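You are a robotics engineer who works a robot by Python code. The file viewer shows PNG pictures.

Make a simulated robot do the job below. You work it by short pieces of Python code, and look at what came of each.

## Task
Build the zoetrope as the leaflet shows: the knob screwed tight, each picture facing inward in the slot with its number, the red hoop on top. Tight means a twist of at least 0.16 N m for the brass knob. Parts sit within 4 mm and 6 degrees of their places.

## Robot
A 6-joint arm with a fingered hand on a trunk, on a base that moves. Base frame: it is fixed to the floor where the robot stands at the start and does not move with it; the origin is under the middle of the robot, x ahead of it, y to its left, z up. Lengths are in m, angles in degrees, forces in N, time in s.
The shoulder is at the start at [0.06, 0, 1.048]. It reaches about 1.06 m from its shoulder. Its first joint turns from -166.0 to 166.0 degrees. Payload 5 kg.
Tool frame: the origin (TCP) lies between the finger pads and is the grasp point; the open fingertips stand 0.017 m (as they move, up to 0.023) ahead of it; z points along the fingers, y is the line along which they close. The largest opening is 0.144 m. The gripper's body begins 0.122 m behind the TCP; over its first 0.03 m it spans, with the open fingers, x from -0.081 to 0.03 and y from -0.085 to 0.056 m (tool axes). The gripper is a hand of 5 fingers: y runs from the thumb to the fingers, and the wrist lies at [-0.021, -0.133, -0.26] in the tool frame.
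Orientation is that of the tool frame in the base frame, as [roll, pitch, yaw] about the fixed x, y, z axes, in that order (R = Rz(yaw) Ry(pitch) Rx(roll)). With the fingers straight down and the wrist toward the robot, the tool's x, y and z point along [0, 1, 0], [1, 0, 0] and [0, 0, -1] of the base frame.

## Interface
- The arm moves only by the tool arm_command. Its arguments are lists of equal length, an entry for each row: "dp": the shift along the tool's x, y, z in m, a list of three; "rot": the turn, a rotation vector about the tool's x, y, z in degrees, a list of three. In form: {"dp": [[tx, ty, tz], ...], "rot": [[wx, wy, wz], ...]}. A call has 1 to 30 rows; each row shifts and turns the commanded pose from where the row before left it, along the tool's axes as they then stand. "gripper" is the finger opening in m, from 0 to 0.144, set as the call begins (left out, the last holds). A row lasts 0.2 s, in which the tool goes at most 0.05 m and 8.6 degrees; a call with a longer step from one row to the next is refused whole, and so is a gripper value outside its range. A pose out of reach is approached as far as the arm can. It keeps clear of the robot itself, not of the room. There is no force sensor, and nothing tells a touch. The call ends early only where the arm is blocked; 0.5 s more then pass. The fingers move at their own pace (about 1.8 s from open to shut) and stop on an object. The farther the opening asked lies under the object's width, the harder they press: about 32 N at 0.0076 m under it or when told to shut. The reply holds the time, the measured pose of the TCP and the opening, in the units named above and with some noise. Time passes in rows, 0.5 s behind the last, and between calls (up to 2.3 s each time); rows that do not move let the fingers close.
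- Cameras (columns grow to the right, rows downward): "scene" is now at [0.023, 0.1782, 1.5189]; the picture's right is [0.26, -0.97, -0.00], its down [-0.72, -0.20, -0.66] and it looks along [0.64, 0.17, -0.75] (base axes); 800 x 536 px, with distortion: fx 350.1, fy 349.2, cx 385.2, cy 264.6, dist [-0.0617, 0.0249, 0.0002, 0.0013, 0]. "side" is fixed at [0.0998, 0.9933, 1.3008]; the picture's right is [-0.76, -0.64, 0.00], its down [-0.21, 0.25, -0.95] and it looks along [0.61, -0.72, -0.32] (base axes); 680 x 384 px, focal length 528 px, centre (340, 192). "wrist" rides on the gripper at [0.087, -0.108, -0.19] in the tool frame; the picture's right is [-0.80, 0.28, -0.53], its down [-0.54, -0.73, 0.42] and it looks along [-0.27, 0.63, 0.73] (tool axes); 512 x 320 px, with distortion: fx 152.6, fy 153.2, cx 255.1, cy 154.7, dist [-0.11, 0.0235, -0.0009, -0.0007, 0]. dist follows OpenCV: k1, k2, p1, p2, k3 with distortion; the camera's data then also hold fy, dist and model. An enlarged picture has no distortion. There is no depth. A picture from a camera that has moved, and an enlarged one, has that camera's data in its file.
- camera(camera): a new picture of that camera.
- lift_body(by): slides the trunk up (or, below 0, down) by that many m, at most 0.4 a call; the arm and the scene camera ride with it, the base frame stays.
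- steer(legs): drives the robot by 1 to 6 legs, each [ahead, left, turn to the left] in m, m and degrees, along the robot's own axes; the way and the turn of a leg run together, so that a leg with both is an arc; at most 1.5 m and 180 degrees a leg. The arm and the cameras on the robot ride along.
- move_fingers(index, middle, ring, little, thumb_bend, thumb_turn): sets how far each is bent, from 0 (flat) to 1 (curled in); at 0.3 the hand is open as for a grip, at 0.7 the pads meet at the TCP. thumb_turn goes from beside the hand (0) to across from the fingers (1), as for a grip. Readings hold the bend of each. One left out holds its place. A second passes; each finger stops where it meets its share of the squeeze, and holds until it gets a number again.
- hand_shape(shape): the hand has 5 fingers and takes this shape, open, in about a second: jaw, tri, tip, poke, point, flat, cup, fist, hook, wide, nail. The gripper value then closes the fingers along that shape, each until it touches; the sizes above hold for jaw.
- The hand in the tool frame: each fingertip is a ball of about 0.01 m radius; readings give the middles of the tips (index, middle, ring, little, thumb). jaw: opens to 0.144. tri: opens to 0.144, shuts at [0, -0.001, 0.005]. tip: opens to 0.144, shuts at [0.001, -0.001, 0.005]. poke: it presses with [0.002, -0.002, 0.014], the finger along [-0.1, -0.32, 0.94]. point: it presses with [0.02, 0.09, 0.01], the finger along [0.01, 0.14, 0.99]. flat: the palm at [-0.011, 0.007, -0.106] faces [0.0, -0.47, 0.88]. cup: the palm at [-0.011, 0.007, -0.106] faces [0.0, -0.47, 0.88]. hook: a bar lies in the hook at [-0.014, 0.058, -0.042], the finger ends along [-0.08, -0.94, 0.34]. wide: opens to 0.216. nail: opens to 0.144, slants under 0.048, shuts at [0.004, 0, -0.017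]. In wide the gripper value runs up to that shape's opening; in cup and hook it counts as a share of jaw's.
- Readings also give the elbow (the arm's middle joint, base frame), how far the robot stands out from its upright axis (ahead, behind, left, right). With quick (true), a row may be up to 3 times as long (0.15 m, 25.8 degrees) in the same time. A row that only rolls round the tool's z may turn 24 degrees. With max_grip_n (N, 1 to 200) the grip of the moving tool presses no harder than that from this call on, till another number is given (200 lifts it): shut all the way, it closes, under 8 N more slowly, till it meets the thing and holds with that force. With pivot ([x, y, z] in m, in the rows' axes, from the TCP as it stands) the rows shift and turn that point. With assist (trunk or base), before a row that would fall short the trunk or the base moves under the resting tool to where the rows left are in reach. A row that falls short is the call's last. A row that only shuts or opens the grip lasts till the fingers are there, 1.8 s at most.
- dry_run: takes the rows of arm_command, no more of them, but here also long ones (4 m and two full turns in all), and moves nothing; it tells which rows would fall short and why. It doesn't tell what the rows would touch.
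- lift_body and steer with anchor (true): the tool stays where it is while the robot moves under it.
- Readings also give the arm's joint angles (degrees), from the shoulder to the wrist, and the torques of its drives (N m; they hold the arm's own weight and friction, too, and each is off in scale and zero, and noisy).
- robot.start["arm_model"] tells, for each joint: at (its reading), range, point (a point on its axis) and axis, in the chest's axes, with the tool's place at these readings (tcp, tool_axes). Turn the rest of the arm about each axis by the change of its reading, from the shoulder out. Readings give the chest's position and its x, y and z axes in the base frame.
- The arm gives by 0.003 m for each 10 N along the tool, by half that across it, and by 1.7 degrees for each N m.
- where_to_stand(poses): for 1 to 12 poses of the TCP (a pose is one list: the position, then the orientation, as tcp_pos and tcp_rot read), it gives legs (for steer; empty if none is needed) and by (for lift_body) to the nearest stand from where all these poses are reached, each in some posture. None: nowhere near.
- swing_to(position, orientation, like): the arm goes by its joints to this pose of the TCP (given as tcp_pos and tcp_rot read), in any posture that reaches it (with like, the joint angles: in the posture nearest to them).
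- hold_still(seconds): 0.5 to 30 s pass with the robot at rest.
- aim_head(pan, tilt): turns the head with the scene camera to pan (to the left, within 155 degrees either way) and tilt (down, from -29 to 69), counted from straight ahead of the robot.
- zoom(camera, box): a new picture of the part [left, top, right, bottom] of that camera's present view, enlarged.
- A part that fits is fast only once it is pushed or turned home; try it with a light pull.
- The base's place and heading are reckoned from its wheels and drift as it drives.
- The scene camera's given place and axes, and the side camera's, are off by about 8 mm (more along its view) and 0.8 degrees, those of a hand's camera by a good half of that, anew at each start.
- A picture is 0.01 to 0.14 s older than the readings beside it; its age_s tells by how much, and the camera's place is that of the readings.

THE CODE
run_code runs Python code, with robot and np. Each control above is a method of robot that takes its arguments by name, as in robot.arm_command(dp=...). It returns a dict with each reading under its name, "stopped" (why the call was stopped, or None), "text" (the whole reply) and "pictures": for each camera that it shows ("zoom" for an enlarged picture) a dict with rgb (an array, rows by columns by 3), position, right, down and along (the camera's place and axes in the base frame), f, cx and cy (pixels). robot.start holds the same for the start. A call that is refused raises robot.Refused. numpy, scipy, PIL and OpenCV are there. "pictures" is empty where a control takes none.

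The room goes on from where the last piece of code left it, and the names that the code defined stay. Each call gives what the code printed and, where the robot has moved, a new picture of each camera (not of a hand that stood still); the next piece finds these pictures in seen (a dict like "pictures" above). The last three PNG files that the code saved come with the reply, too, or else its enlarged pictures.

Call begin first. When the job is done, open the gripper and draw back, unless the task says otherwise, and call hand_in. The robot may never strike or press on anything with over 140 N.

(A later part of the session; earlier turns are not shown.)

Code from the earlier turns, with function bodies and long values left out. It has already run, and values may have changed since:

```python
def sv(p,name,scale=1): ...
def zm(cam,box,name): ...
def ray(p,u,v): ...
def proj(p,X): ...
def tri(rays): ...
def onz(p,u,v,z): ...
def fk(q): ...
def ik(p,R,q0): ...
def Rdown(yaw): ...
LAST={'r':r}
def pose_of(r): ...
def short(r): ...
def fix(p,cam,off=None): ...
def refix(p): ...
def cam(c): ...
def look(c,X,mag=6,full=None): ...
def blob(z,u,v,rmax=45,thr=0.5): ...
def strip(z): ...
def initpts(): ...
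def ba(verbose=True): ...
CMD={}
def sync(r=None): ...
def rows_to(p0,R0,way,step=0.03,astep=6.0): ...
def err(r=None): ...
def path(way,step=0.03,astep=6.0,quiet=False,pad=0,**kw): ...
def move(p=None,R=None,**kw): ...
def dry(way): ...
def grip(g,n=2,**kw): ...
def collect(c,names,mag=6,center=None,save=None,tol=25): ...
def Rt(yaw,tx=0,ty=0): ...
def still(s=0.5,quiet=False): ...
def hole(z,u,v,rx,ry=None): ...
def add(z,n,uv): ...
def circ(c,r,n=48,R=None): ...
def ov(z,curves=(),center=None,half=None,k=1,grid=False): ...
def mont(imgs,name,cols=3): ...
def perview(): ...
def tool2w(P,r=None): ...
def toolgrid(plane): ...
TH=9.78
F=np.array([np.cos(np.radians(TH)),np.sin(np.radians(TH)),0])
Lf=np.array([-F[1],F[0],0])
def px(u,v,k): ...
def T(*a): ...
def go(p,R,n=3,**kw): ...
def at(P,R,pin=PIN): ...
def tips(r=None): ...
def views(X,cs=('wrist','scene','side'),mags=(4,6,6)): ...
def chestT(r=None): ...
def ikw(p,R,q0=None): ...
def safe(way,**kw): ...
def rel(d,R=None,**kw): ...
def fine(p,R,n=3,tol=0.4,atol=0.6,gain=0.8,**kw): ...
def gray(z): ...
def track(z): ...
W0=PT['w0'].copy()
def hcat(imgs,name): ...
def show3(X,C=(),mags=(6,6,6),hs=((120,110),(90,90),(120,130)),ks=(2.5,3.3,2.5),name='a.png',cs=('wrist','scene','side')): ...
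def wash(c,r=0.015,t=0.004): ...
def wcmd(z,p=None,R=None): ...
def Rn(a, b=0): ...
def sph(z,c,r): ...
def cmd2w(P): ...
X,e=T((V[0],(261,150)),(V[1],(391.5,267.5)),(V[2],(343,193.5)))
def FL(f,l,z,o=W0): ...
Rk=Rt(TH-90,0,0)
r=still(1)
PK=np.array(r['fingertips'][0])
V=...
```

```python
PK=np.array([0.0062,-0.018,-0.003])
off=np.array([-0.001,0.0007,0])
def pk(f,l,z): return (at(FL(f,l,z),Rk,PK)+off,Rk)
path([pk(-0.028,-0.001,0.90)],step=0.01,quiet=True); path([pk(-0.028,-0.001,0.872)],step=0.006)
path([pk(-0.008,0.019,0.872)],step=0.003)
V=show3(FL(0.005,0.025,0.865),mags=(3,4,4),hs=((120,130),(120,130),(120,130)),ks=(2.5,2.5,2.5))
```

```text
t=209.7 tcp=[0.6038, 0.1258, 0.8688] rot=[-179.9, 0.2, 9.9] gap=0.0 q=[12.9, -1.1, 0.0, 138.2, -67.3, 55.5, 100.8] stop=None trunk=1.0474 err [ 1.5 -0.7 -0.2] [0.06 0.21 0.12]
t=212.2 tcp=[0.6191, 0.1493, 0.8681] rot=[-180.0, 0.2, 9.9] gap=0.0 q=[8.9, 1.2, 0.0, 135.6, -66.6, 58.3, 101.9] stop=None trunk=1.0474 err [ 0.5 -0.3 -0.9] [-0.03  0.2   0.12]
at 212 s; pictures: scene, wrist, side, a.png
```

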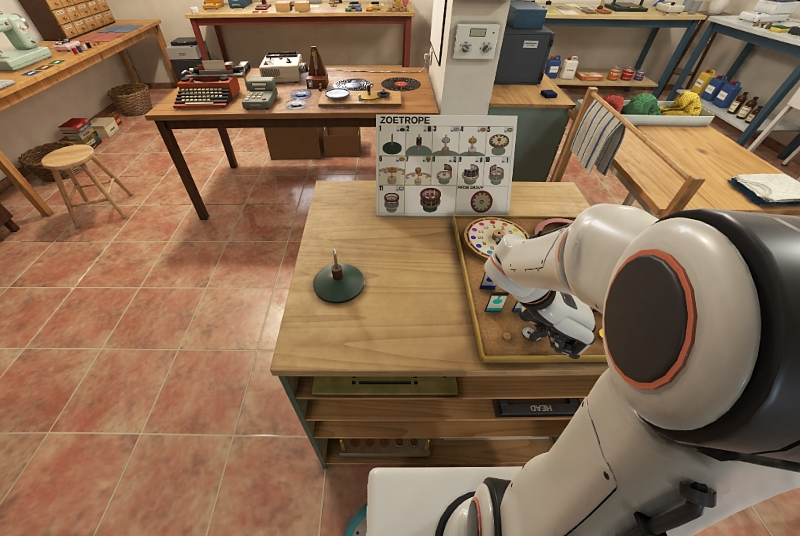

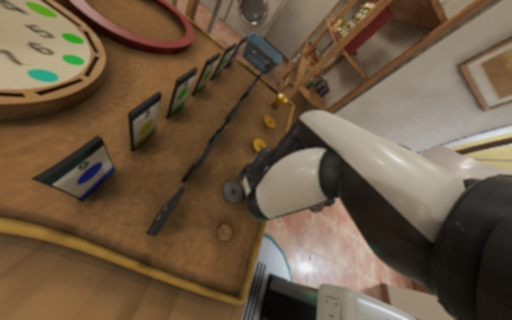

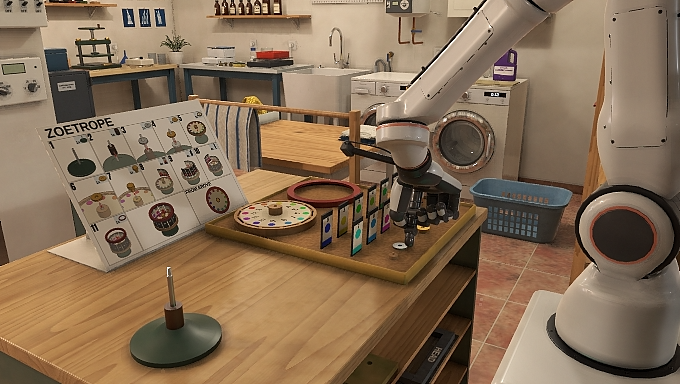

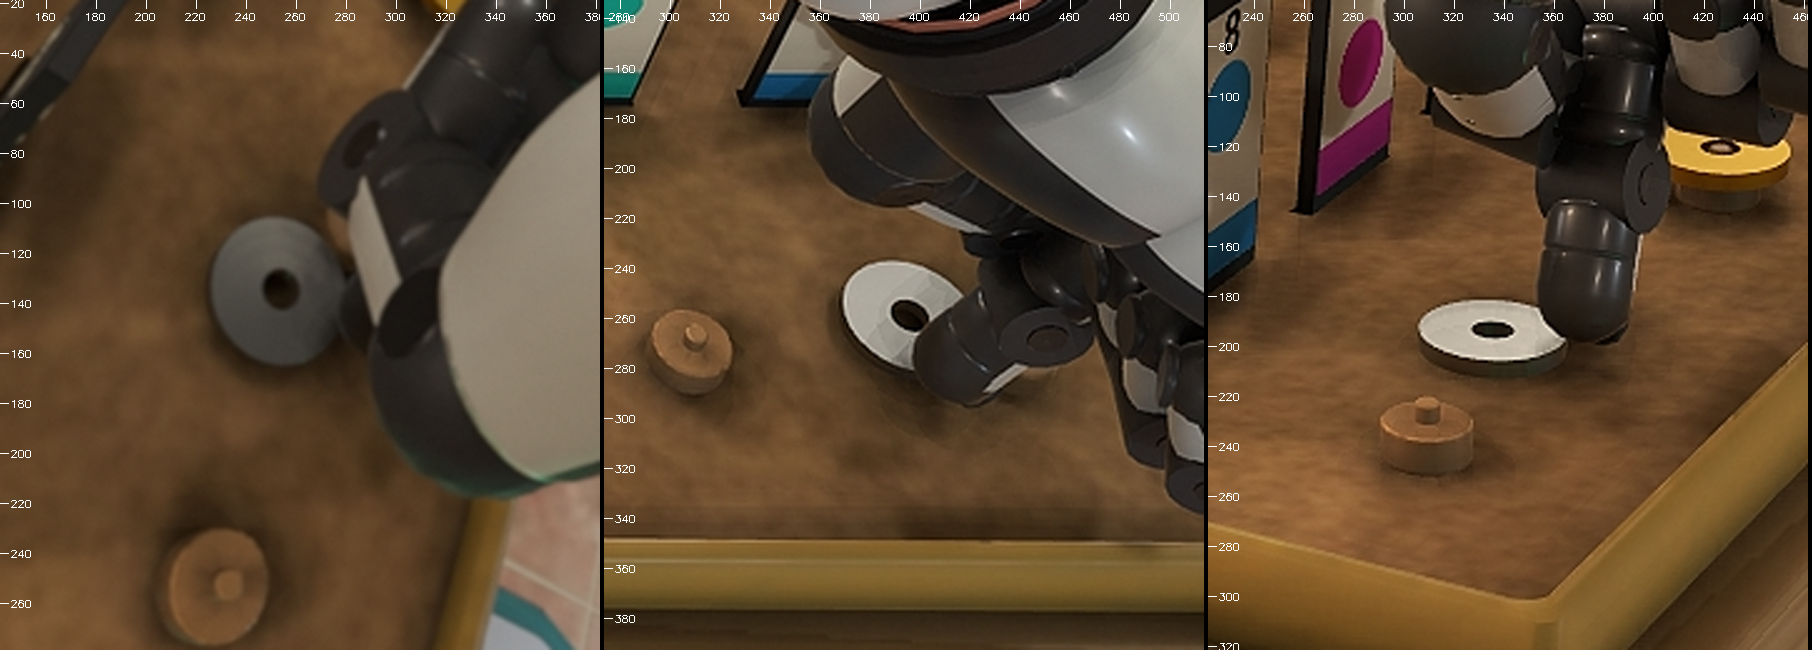

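```python
X,e=T((wcmd(V[0]),(254,134)),(V[1],(396,258.5)),(V[2],(335.5,193))); print(X,(X-W0)@F,(X-W0)@Lf,e)
path([pk(-0.008,0.021,0.8712),pk(0.010,0.024,0.8712)],step=0.003)
rel([-0.003,0,0.0]);rel([0,0,0.04],step=0.01)
V=show3(FL(0.025,0.025,0.863),mags=(6,6,6),hs=((100,100),(100,100),(100,100)),ks=(3,3,3))
```

```text
[0.64011326 0.17279694 0.86187159] 0.010036589919552643 0.021088902554708397 [0.56 0.41 0.2 ]
t=214.3 tcp=[0.6371, 0.155, 0.867] rot=[-179.9, 0.2, 9.9] gap=0.0 q=[7.9, 3.7, 0.0, 132.7, -66.2, 59.2, 101.8] stop=None trunk=1.0474 err [ 1.6 -2.6 -1.2] [0.06 0.21 0.12]
at 216 s; pictures: scene, wrist, side, a.png
```

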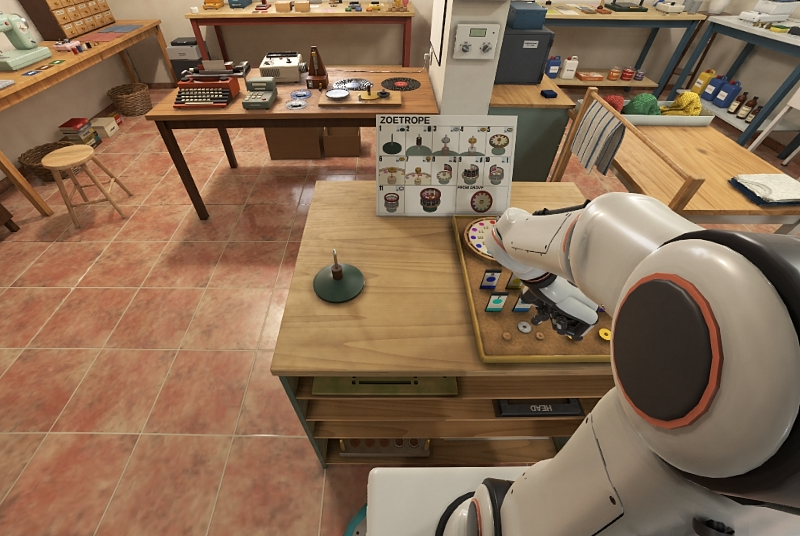

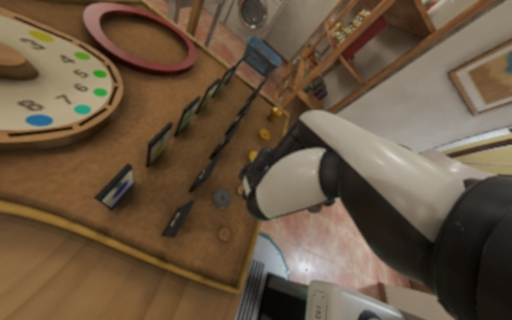

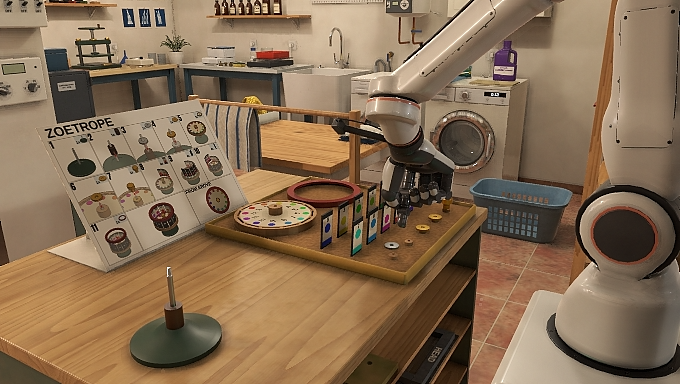

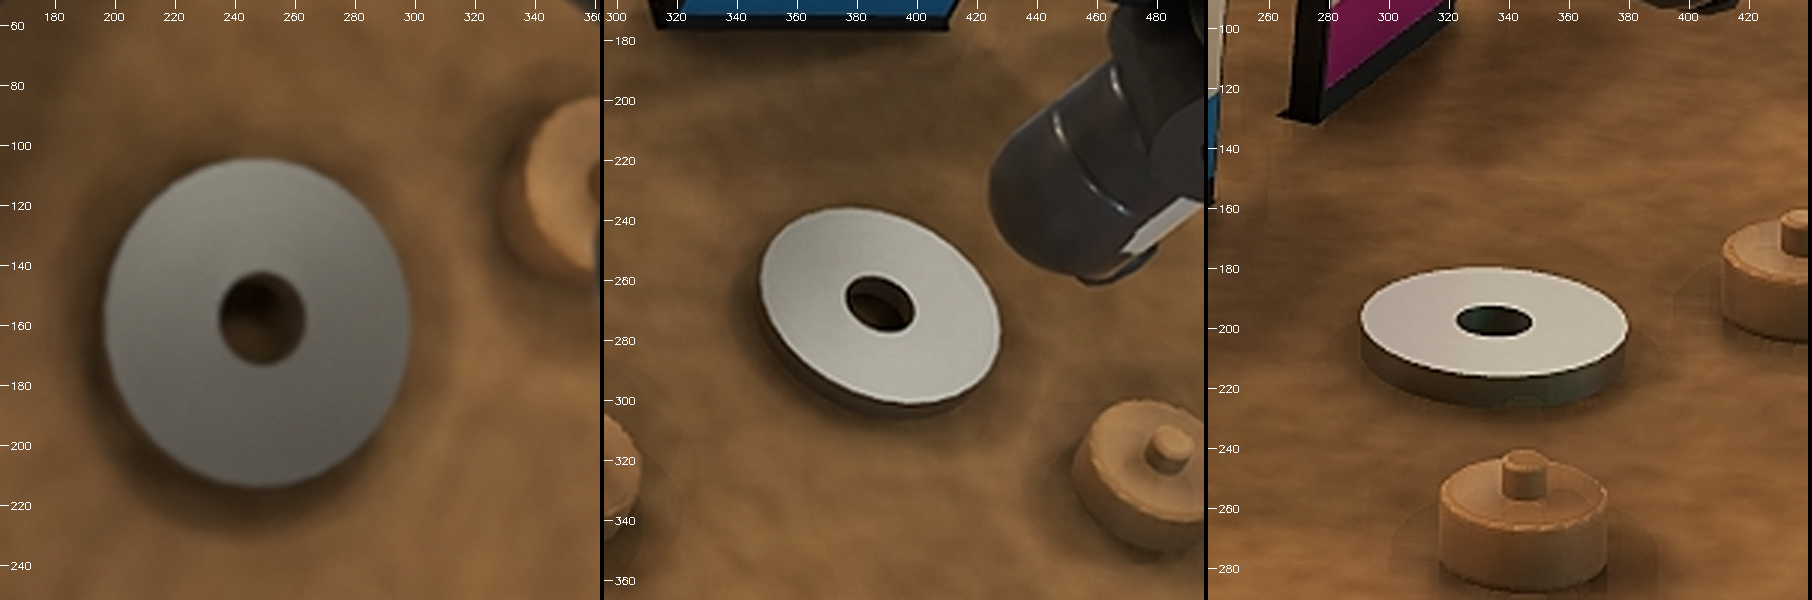

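```python
WS,e=T((wcmd(V[0]),(249,157.5)),(V[1],(388,267.5)),(V[2],(335,197.3))); print(WS,(WS-W0)@F,(WS-W0)@Lf,e)
rel([0,0,0.08],step=0.02)
robot.hand_shape(shape='nail'); still(1.5); r=grip(0.042,n=4); 
Rw=Rt(TH-90,0,0)
PN=np.array([0.0025,-0.0015,-0.0045])
P=at([WS[0],WS[1],0.858],Rw,PN)+off
move(P+[0,0,0.05],Rw,step=0.015); move(P+[0,0,0.008],Rw,step=0.008,pad=1)
ft=np.array(LAST['r']['fingertips'])[[0,4]]; print(ft, cmd2w(ft)-WS)
V=show3(WS+[0,0,0.005],wash(WS)+[(t[None],2) for t in cmd2w(ft)],mags=(4,6,6),name='a.png')
```

```text
[0.65397729 0.18201484 0.86187626] 0.025264944842851085 0.02781782770685483 [0.26 0.36 0.34]
still [0.6336, 0.156, 0.9872] [-179.9, 0.1, 9.9] err [ 1.1 -1.6 -1. ] [0.08 0.12 0.12]
grip 0.0421 [0.0028, 0.0317, -0.0165] [0.0018, -0.032, -0.0169] [0.69, 0.93, 0.95, 0.96, 0.48, 1.0] err [ 1.1 -1.5 -1. ] [0.08 0.12 0.12]
t=224.4 tcp=[0.6517, 0.1796, 0.9031] rot=[-180.0, 0.2, 9.9] gap=0.0421 q=[4.5, 2.3, 0.0, 128.2, -64.0, 66.3, 96.1] stop=None trunk=1.0474 err [ 0.9 -1.2 -0.4] [-0.03  0.2   0.12]
t=226.1 tcp=[0.6531, 0.1793, 0.8615] rot=[-179.9, 0.2, 9.9] gap=0.0421 q=[4.5, 6.9, 0.0, 129.9, -65.7, 61.0, 103.6] stop=None trunk=1.0474 err [ 2.3 -1.5  0. ] [0.06 0.21 0.12]
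[[ 0.0028  0.0317 -0.0165]
 [ 0.0018 -0.032  -0.0169]] [[ 0.00493518 -0.03196655  0.01612374]
 [-0.00687073  0.03063785  0.01652374]]
at 226 s; pictures: scene, wrist, side, a.png
```

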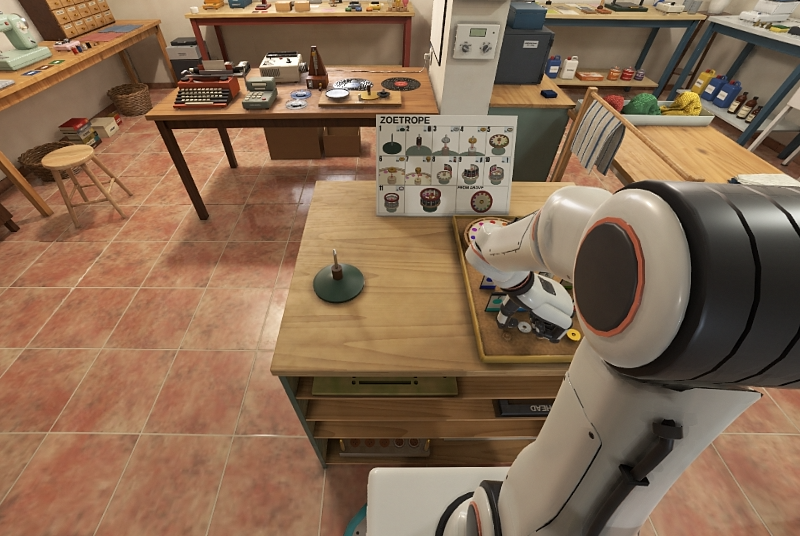

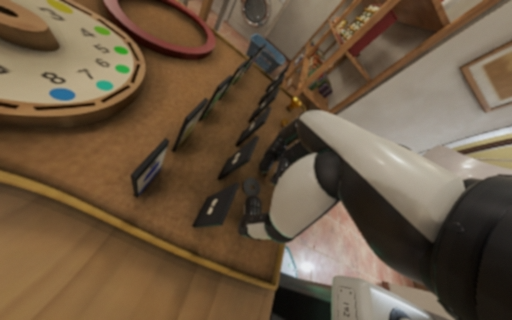

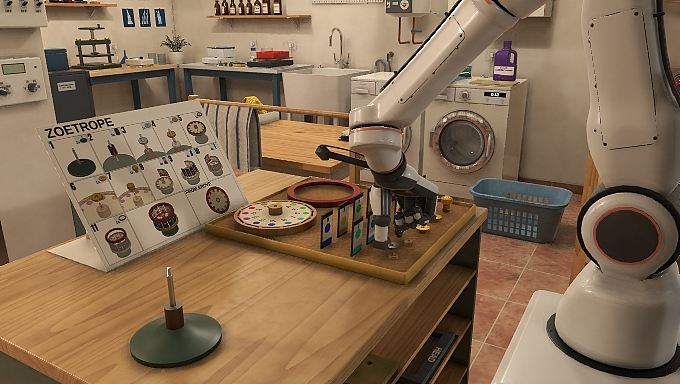

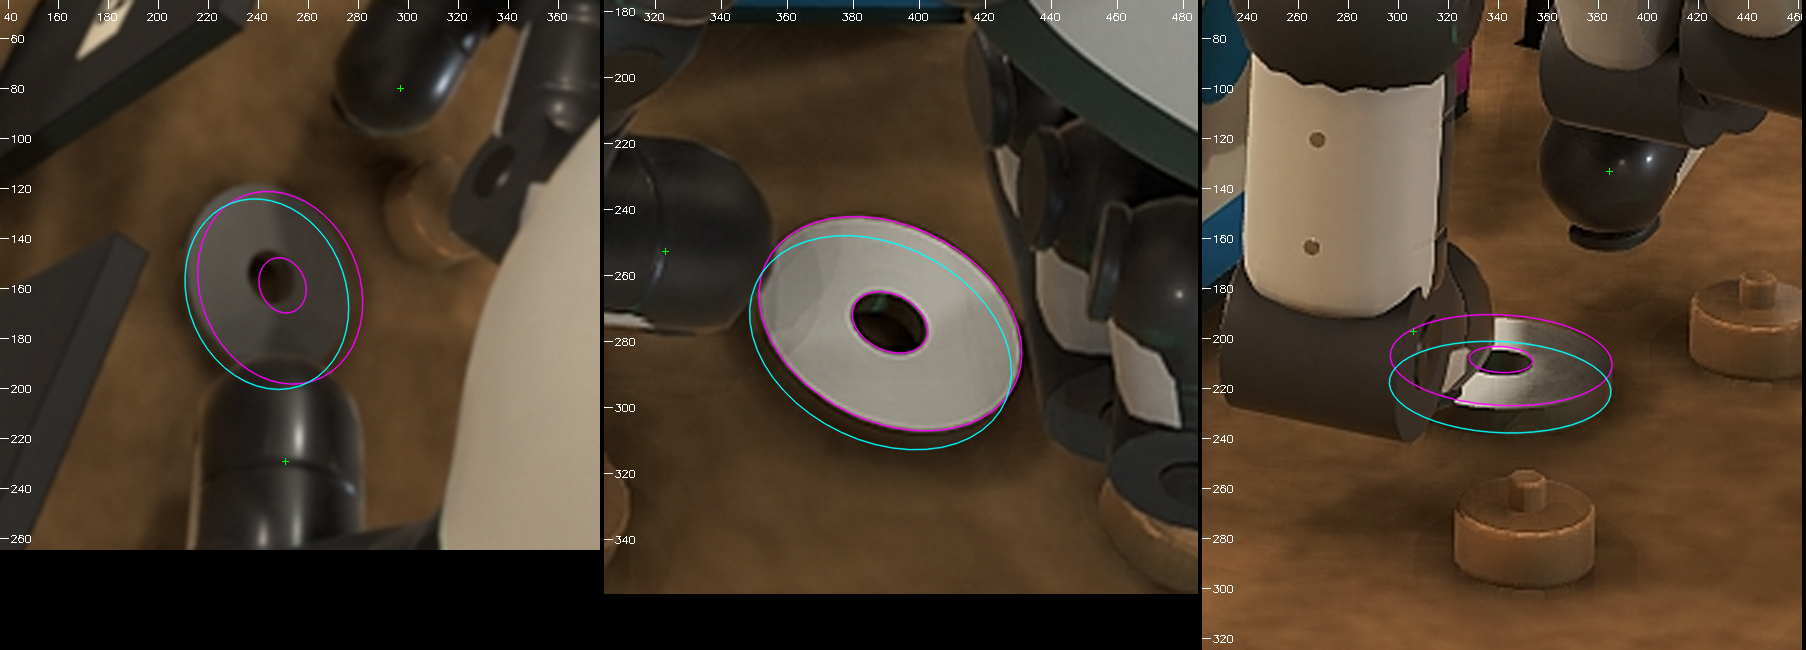

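```python
Xw=onz(wcmd(V[0]),246,155.5,WS[2]); print(Xw-WS, CMD['R'].T@(Xw-CMD['p']))
rel([0,0,-0.008],step=0.003); print(*err())
r=grip(0.0,n=8,max_grip_n=5)
V=show3(WS,wash(WS),mags=(4,6,6),name='a.png')
rel([0,0,0.006],step=0.003); r=still(2); print(r['finger_gap'],r['fingertips'])
V=show3(WS+[0,0,0.006],wash(WS+[0,0,0.006]),mags=(4,6,6),name='b.png')
```

```text
[-7.81697309e-04 -8.24093876e-05  0.00000000e+00] [ 0.00258223 -0.00069188 -0.00037626]
[ 2.1 -1.9 -1.3] [0.06 0.21 0.12]
grip 0.0002 [0.0049, 0.01, -0.0152] [0.0048, -0.0076, -0.0166] [0.75, 0.93, 0.95, 0.96, 0.59, 1.0] err [ 1.6 -1.1  1.2] [0.08 0.12 0.12]
still [0.6526, 0.1798, 0.858] [-179.9, 0.2, 9.9] err [ 1.8 -1.  -1.5] [0.06 0.21 0.12]
0.0002 [[0.0054, 0.0101, -0.0159], [-0.0123, -0.0035, -0.0807], [-0.0351, -0.0068, -0.0907], [-0.0522, -0.0093, -0.099], [0.0029, -0.0069, -0.0182]]
at 233 s; pictures: scene, wrist, side, a.png, b.png
```

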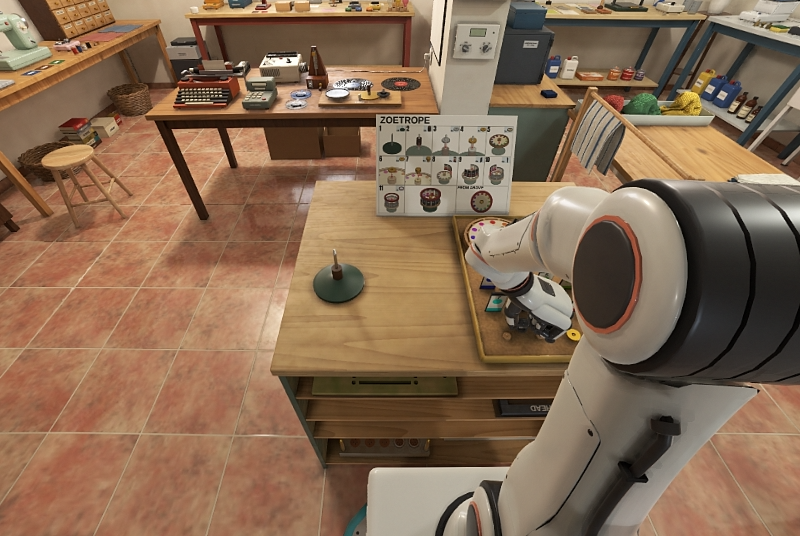

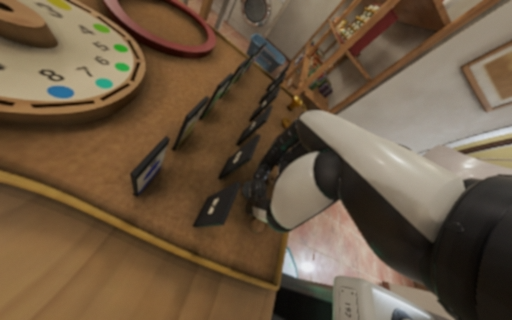

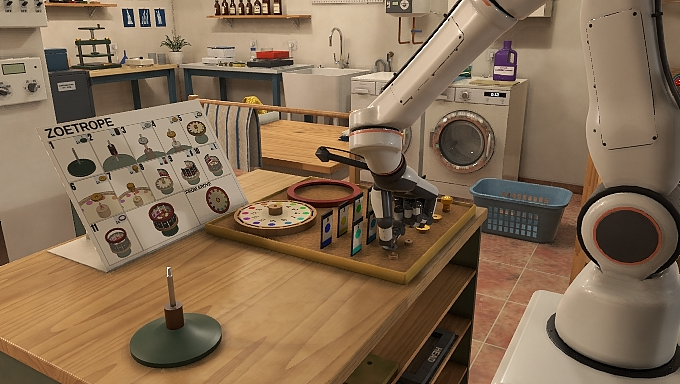

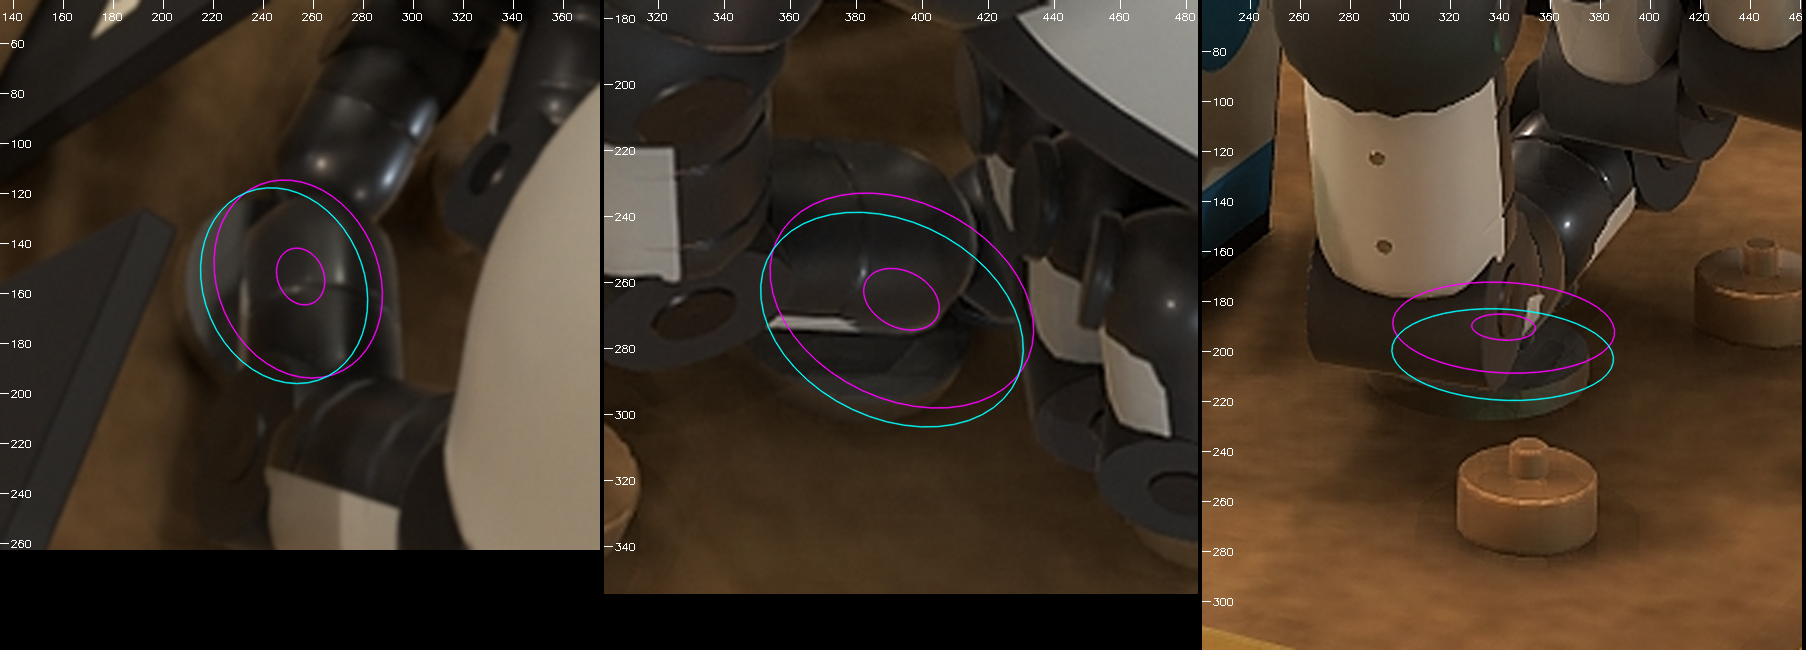

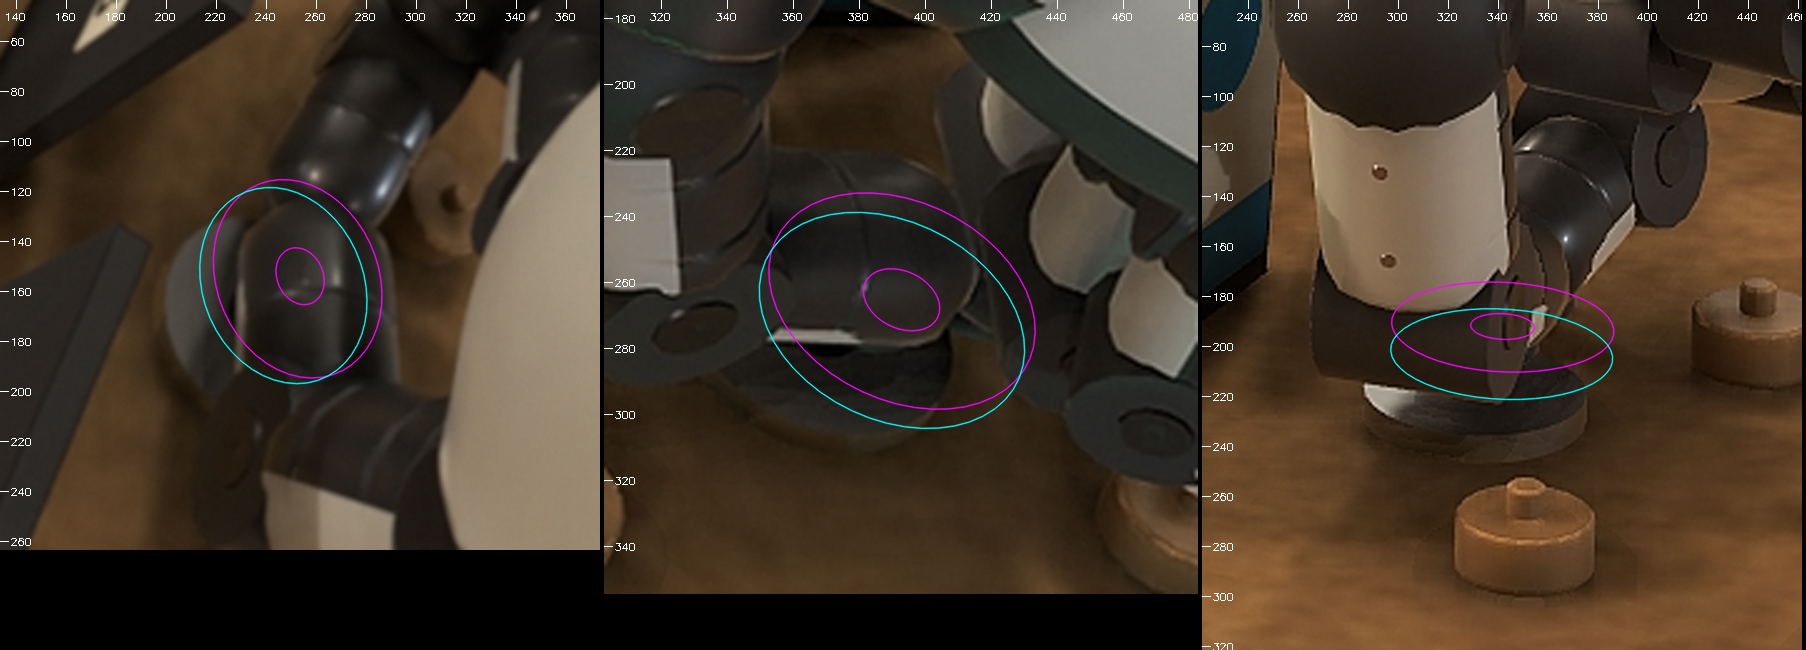

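```python
rel([0,0,0.006],step=0.003); grip(0.042,n=4); still(0.5,True)
V=views(WS+[0,0.005,0]); 
def hole3(V,X,rs=((14,14),(11,9),(12,5))):
    out=[]
    for z,rr in zip(V,rs):
        u,v=proj(z,X)[0]; h=hole(z,u,v,*rr); 
        if h is not None: h=hole(z,*h,*rr)
        out.append(h)
    return out
V[0]=wcmd(V[0])
X=WS+0.0065*Lf
hcat([ov(z,wash(X),X,(90,90),3.3,True) for z in V],'a.png')
```

```text
grip 0.0417 [0.0023, 0.0302, -0.0159] [0.0026, -0.0322, -0.0186] [0.69, 0.93, 0.95, 0.96, 0.48, 1.0] err [ 1.6 -1.1 -0.2] [0.06 0.21 0.12]
at 236 s; pictures: scene, wrist, side, a.png
```

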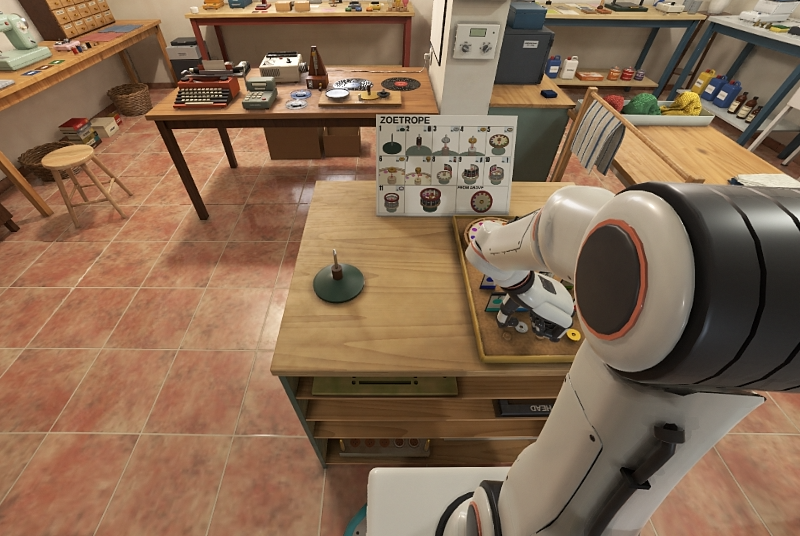

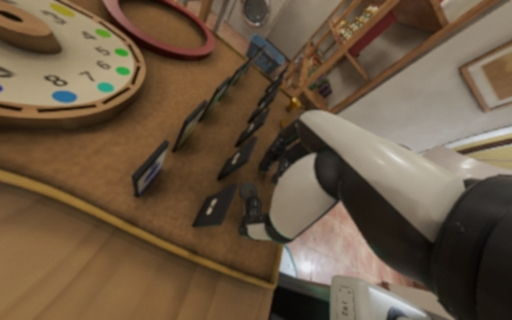

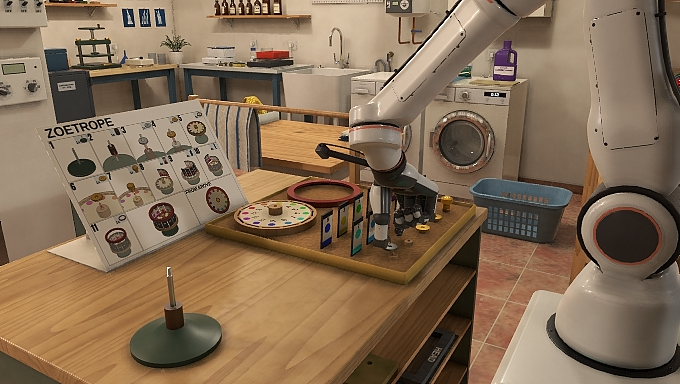

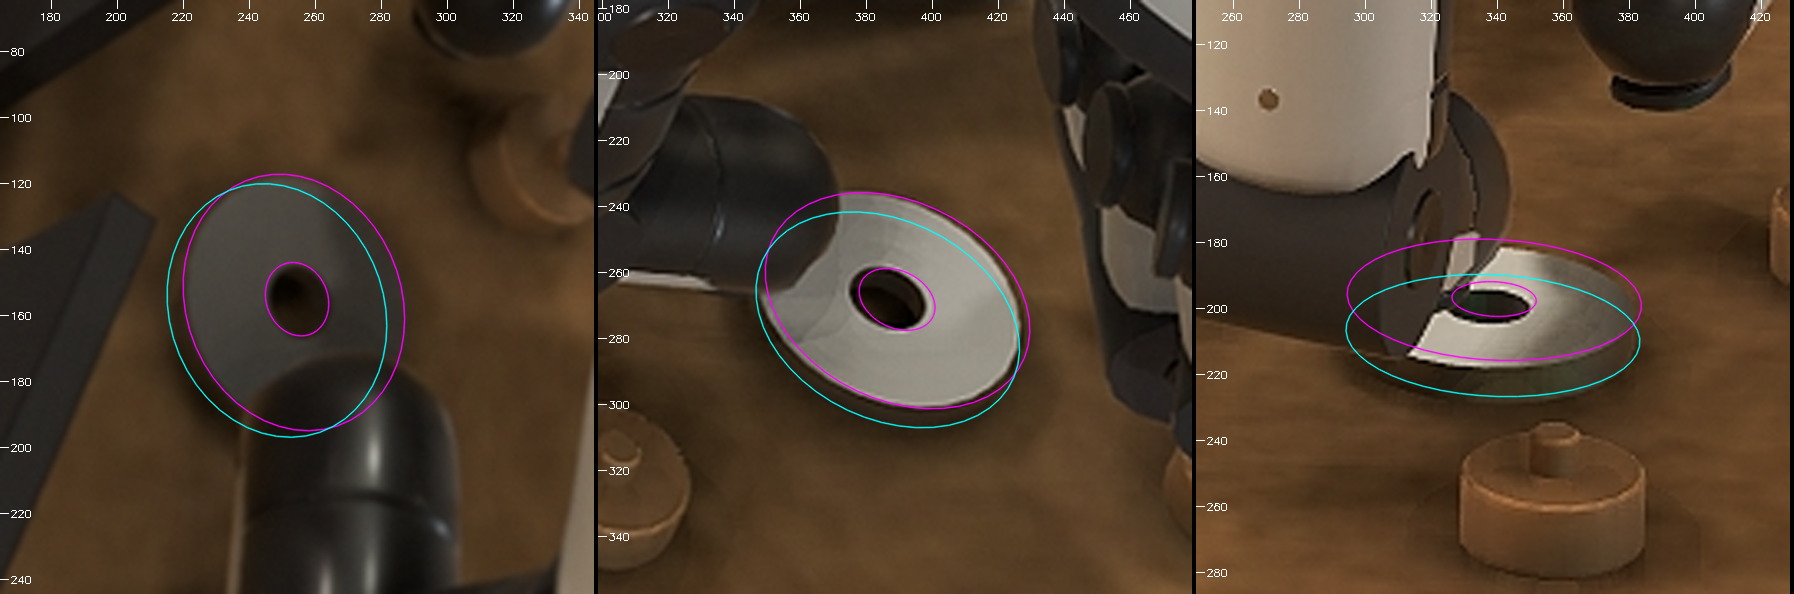

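```python
WS=WS+0.0077*Lf
PN=np.array([0.0028,0.0,-0.0045])
P=at([WS[0],WS[1],0.858],Rw,PN)+np.array([-0.0005,0.0003,0]); print(P)
move(P+[0,0,0.008],Rw,step=0.004,quiet=True); move(P+[0,0,0.001],Rw,step=0.003,quiet=True)
X=cmd2w([0.003,-0.055,-0.04])[0]; f0=cam('side')
z0=look('side',X,6,f0); u,v=proj(z0,X)[0].round().astype(int); tm=gray(z0)[v-40:v+40,u-18:u+18]
sc=np.dot(X-z0['position'],z0['along'])/z0['f']*1000
for i in range(5):
    r=rel([0,0,-0.001]); t,m=track(look('side',X,6,f0)); print(round(CMD['p'][2],4),r['tcp_pos'][2],(t*sc).round(2),round(m,3),r['joint torques'],np.array(r['fingertips'])[[0,4],2])
    if i>=1 and (i+1)*0.92-t[1]*sc>1.3: break
V=show3(WS,wash(WS),mags=(4,6,6),name='a.png')
```

```text
[0.64941002 0.18942732 0.8535    ]
0.8535 0.8539 [-0.62  0.6 ] 0.987 [0.66, -17.73, 1.74, -9.84, -1.77, 0.33, 0.21] [-0.0159 -0.0186]
0.8525 0.8529 [0.28 1.66] 0.989 [-0.14, -17.98, 1.39, -9.88, -1.73, 0.44, 0.23] [-0.0159 -0.0186]
0.8515 0.852 [0.03 2.55] 0.987 [0.18, -17.98, 1.34, -9.59, -1.83, 0.37, 0.25] [-0.0159 -0.0186]
0.8505 0.8504 [-0.38  3.63] 0.979 [-0.13, -18.02, 1.52, -9.72, -1.69, 0.32, 0.25] [-0.0159 -0.0186]
0.8495 0.8504 [-0.04  4.12] 0.985 [-0.09, -16.98, 1.57, -8.55, -1.37, 0.49, 0.15] [-0.0172 -0.0186]
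at 241 s; pictures: scene, wrist, side, a.png
```

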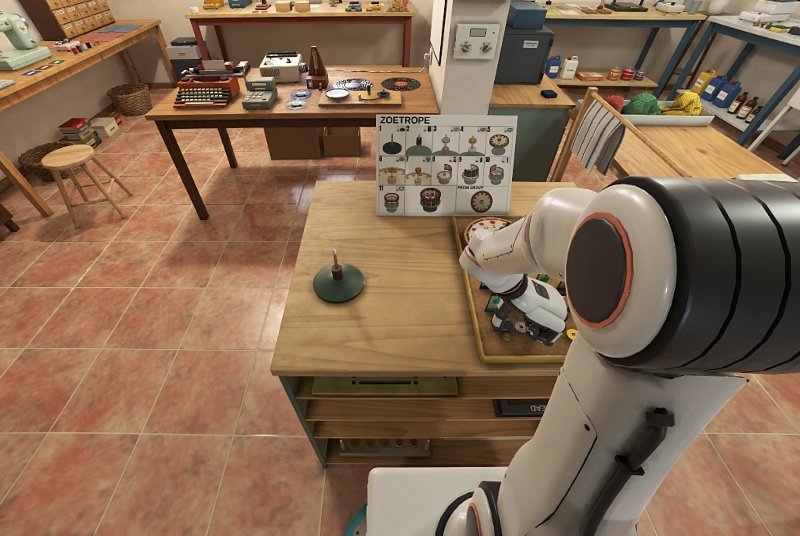

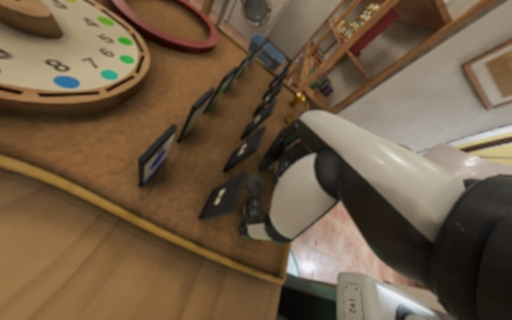

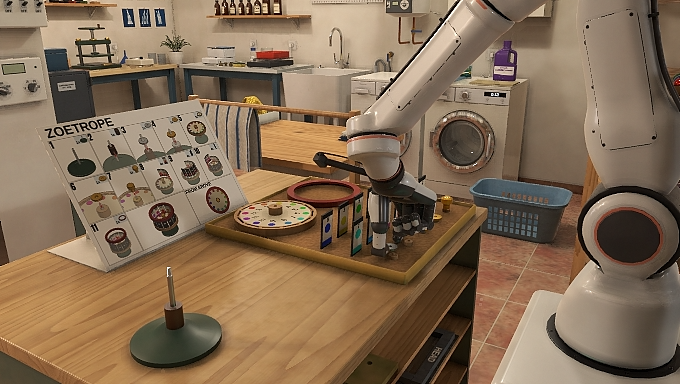

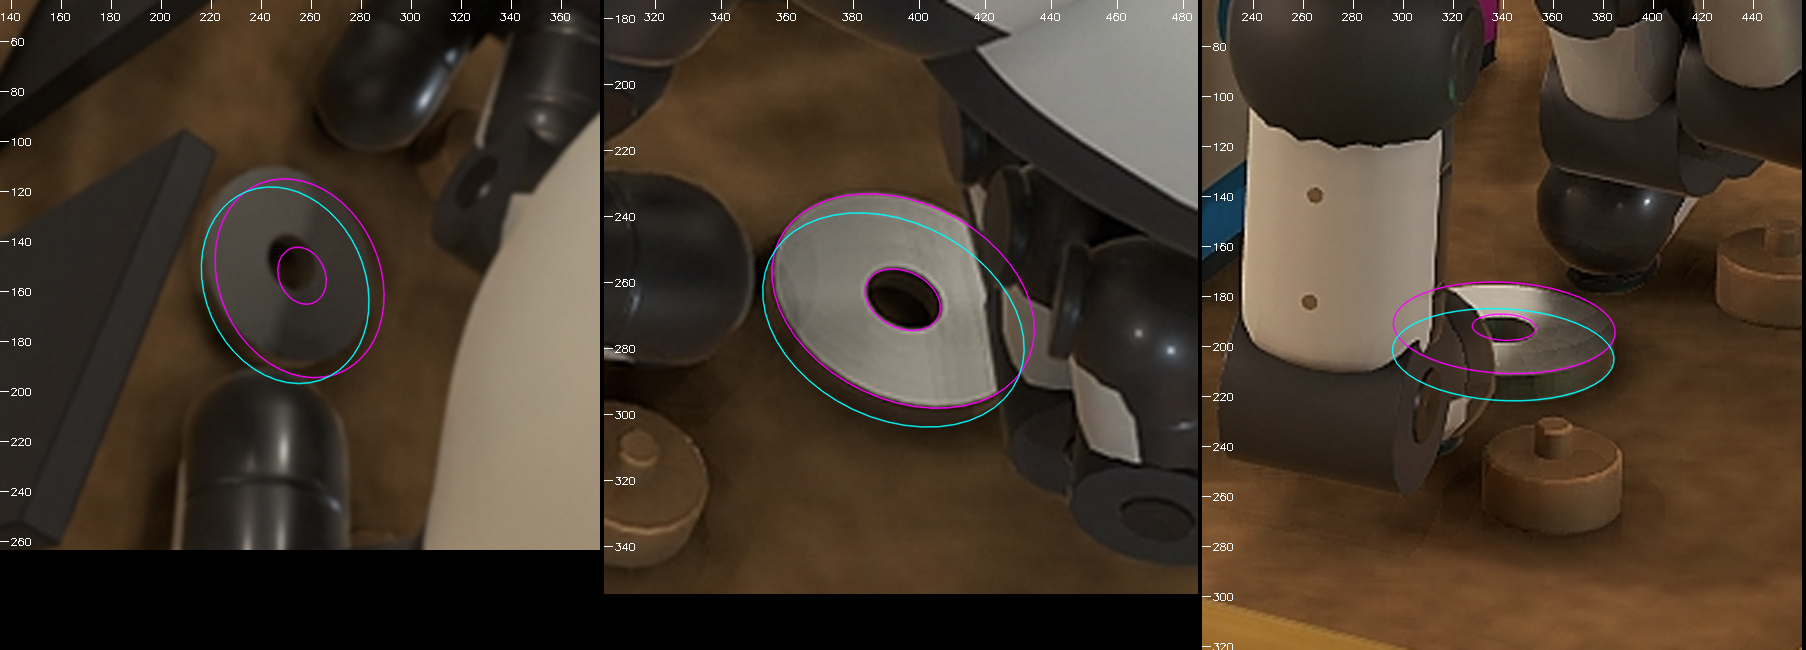

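```python
r=grip(0.0,n=8,max_grip_n=5); print(r['joint torques'])
V=show3(WS,wash(WS),mags=(4,6,6),name='a.png')
rel([0,0,0.008],step=0.004); r=still(2); print(r['finger_gap'],r['fingertips'])
V=show3(WS+[0,0,0.008],wash(WS+[0,0,0.008]),mags=(4,6,6),name='b.png')
```

```text
grip 0.0211 [0.0041, 0.0193, -0.0164] [0.0028, -0.0228, -0.0186] [0.73, 1.0, 1.0, 1.0, 0.48, 1.0] err [ 1.7 -1.5  0.9] [-0.12  0.08  0.12]
[0.17, -16.9, 1.38, -8.68, -1.28, 0.31, 0.15]
still [0.6498, 0.189, 0.8553] [-179.9, 0.2, 9.9] err [ 0.4 -0.4 -2.2] [0.06 0.21 0.12]
0.0204 [[0.004, 0.0195, -0.0155], [-0.0119, -0.0039, -0.0764], [-0.0346, -0.0078, -0.0875], [-0.0512, -0.0104, -0.0957], [0.0028, -0.0228, -0.0186]]
at 246 s; pictures: scene, wrist, side, a.png, b.png
```

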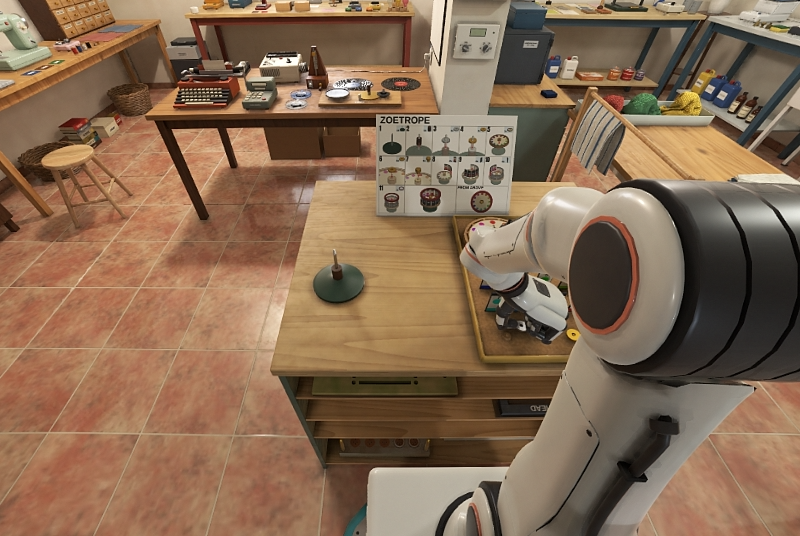

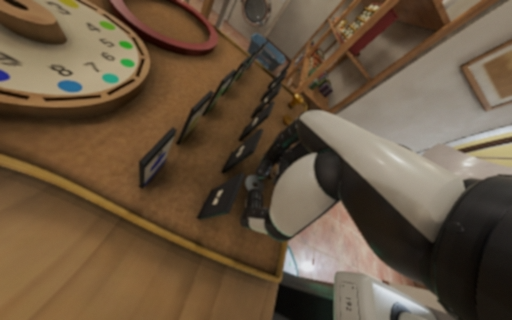

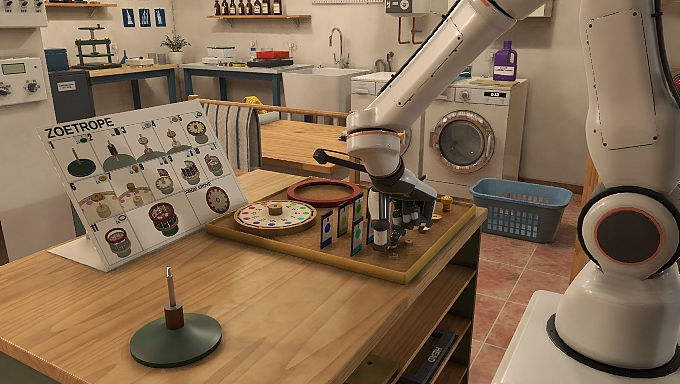

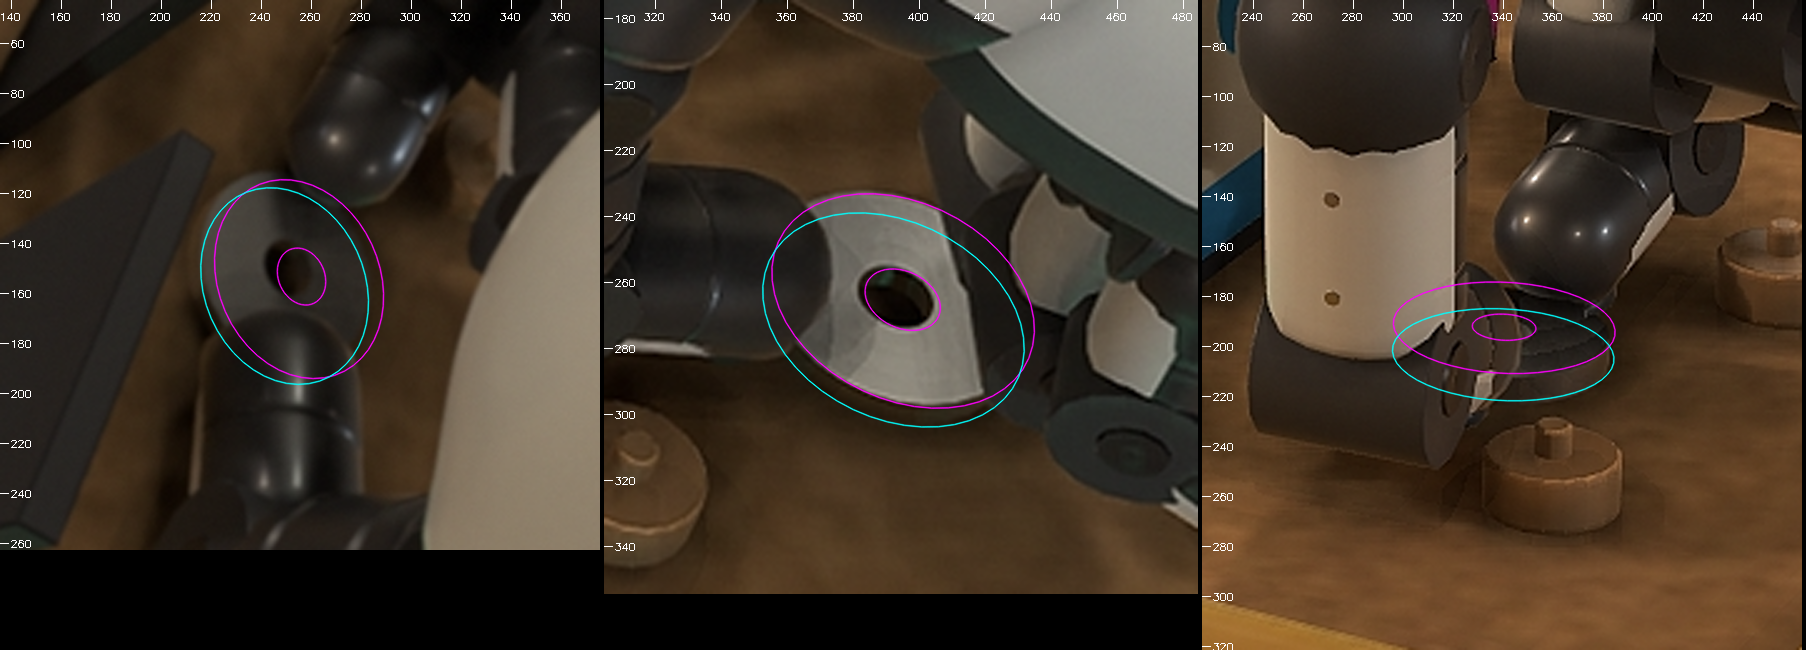

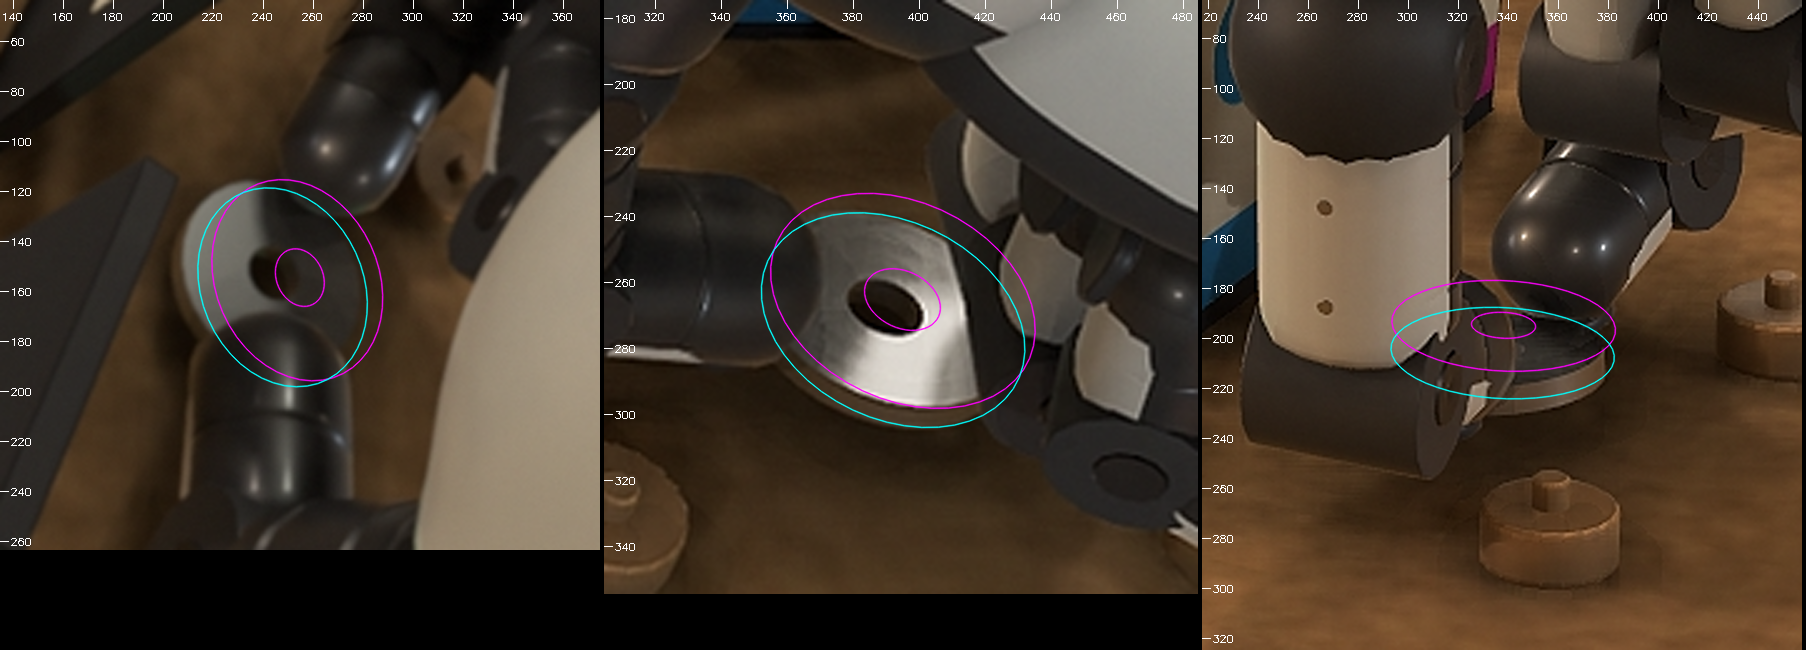

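```python
Va=views(WS+[0,0,0.007]); r=still(4); print(r['finger_gap'],r['fingertips'])
Vb=views(WS+[0,0,0.007])
X=WS+[0.001,0.001,0.005]
hcat([ov(z,[],X,(80,70),3.8,True) for z in Va],'a.png');hcat([ov(z,[],X,(80,70),3.8,True) for z in Vb],'b.png')
```

```text
still [0.6498, 0.189, 0.8553] [-179.9, 0.2, 9.9] err [ 0.4 -0.4 -2.2] [0.06 0.21 0.12]
0.0204 [[0.004, 0.0195, -0.0155], [-0.0119, -0.0039, -0.0764], [-0.0346, -0.0078, -0.0875], [-0.0512, -0.0104, -0.0957], [0.0028, -0.0228, -0.0186]]
at 250 s; pictures: scene, wrist, side, a.png, b.png
```

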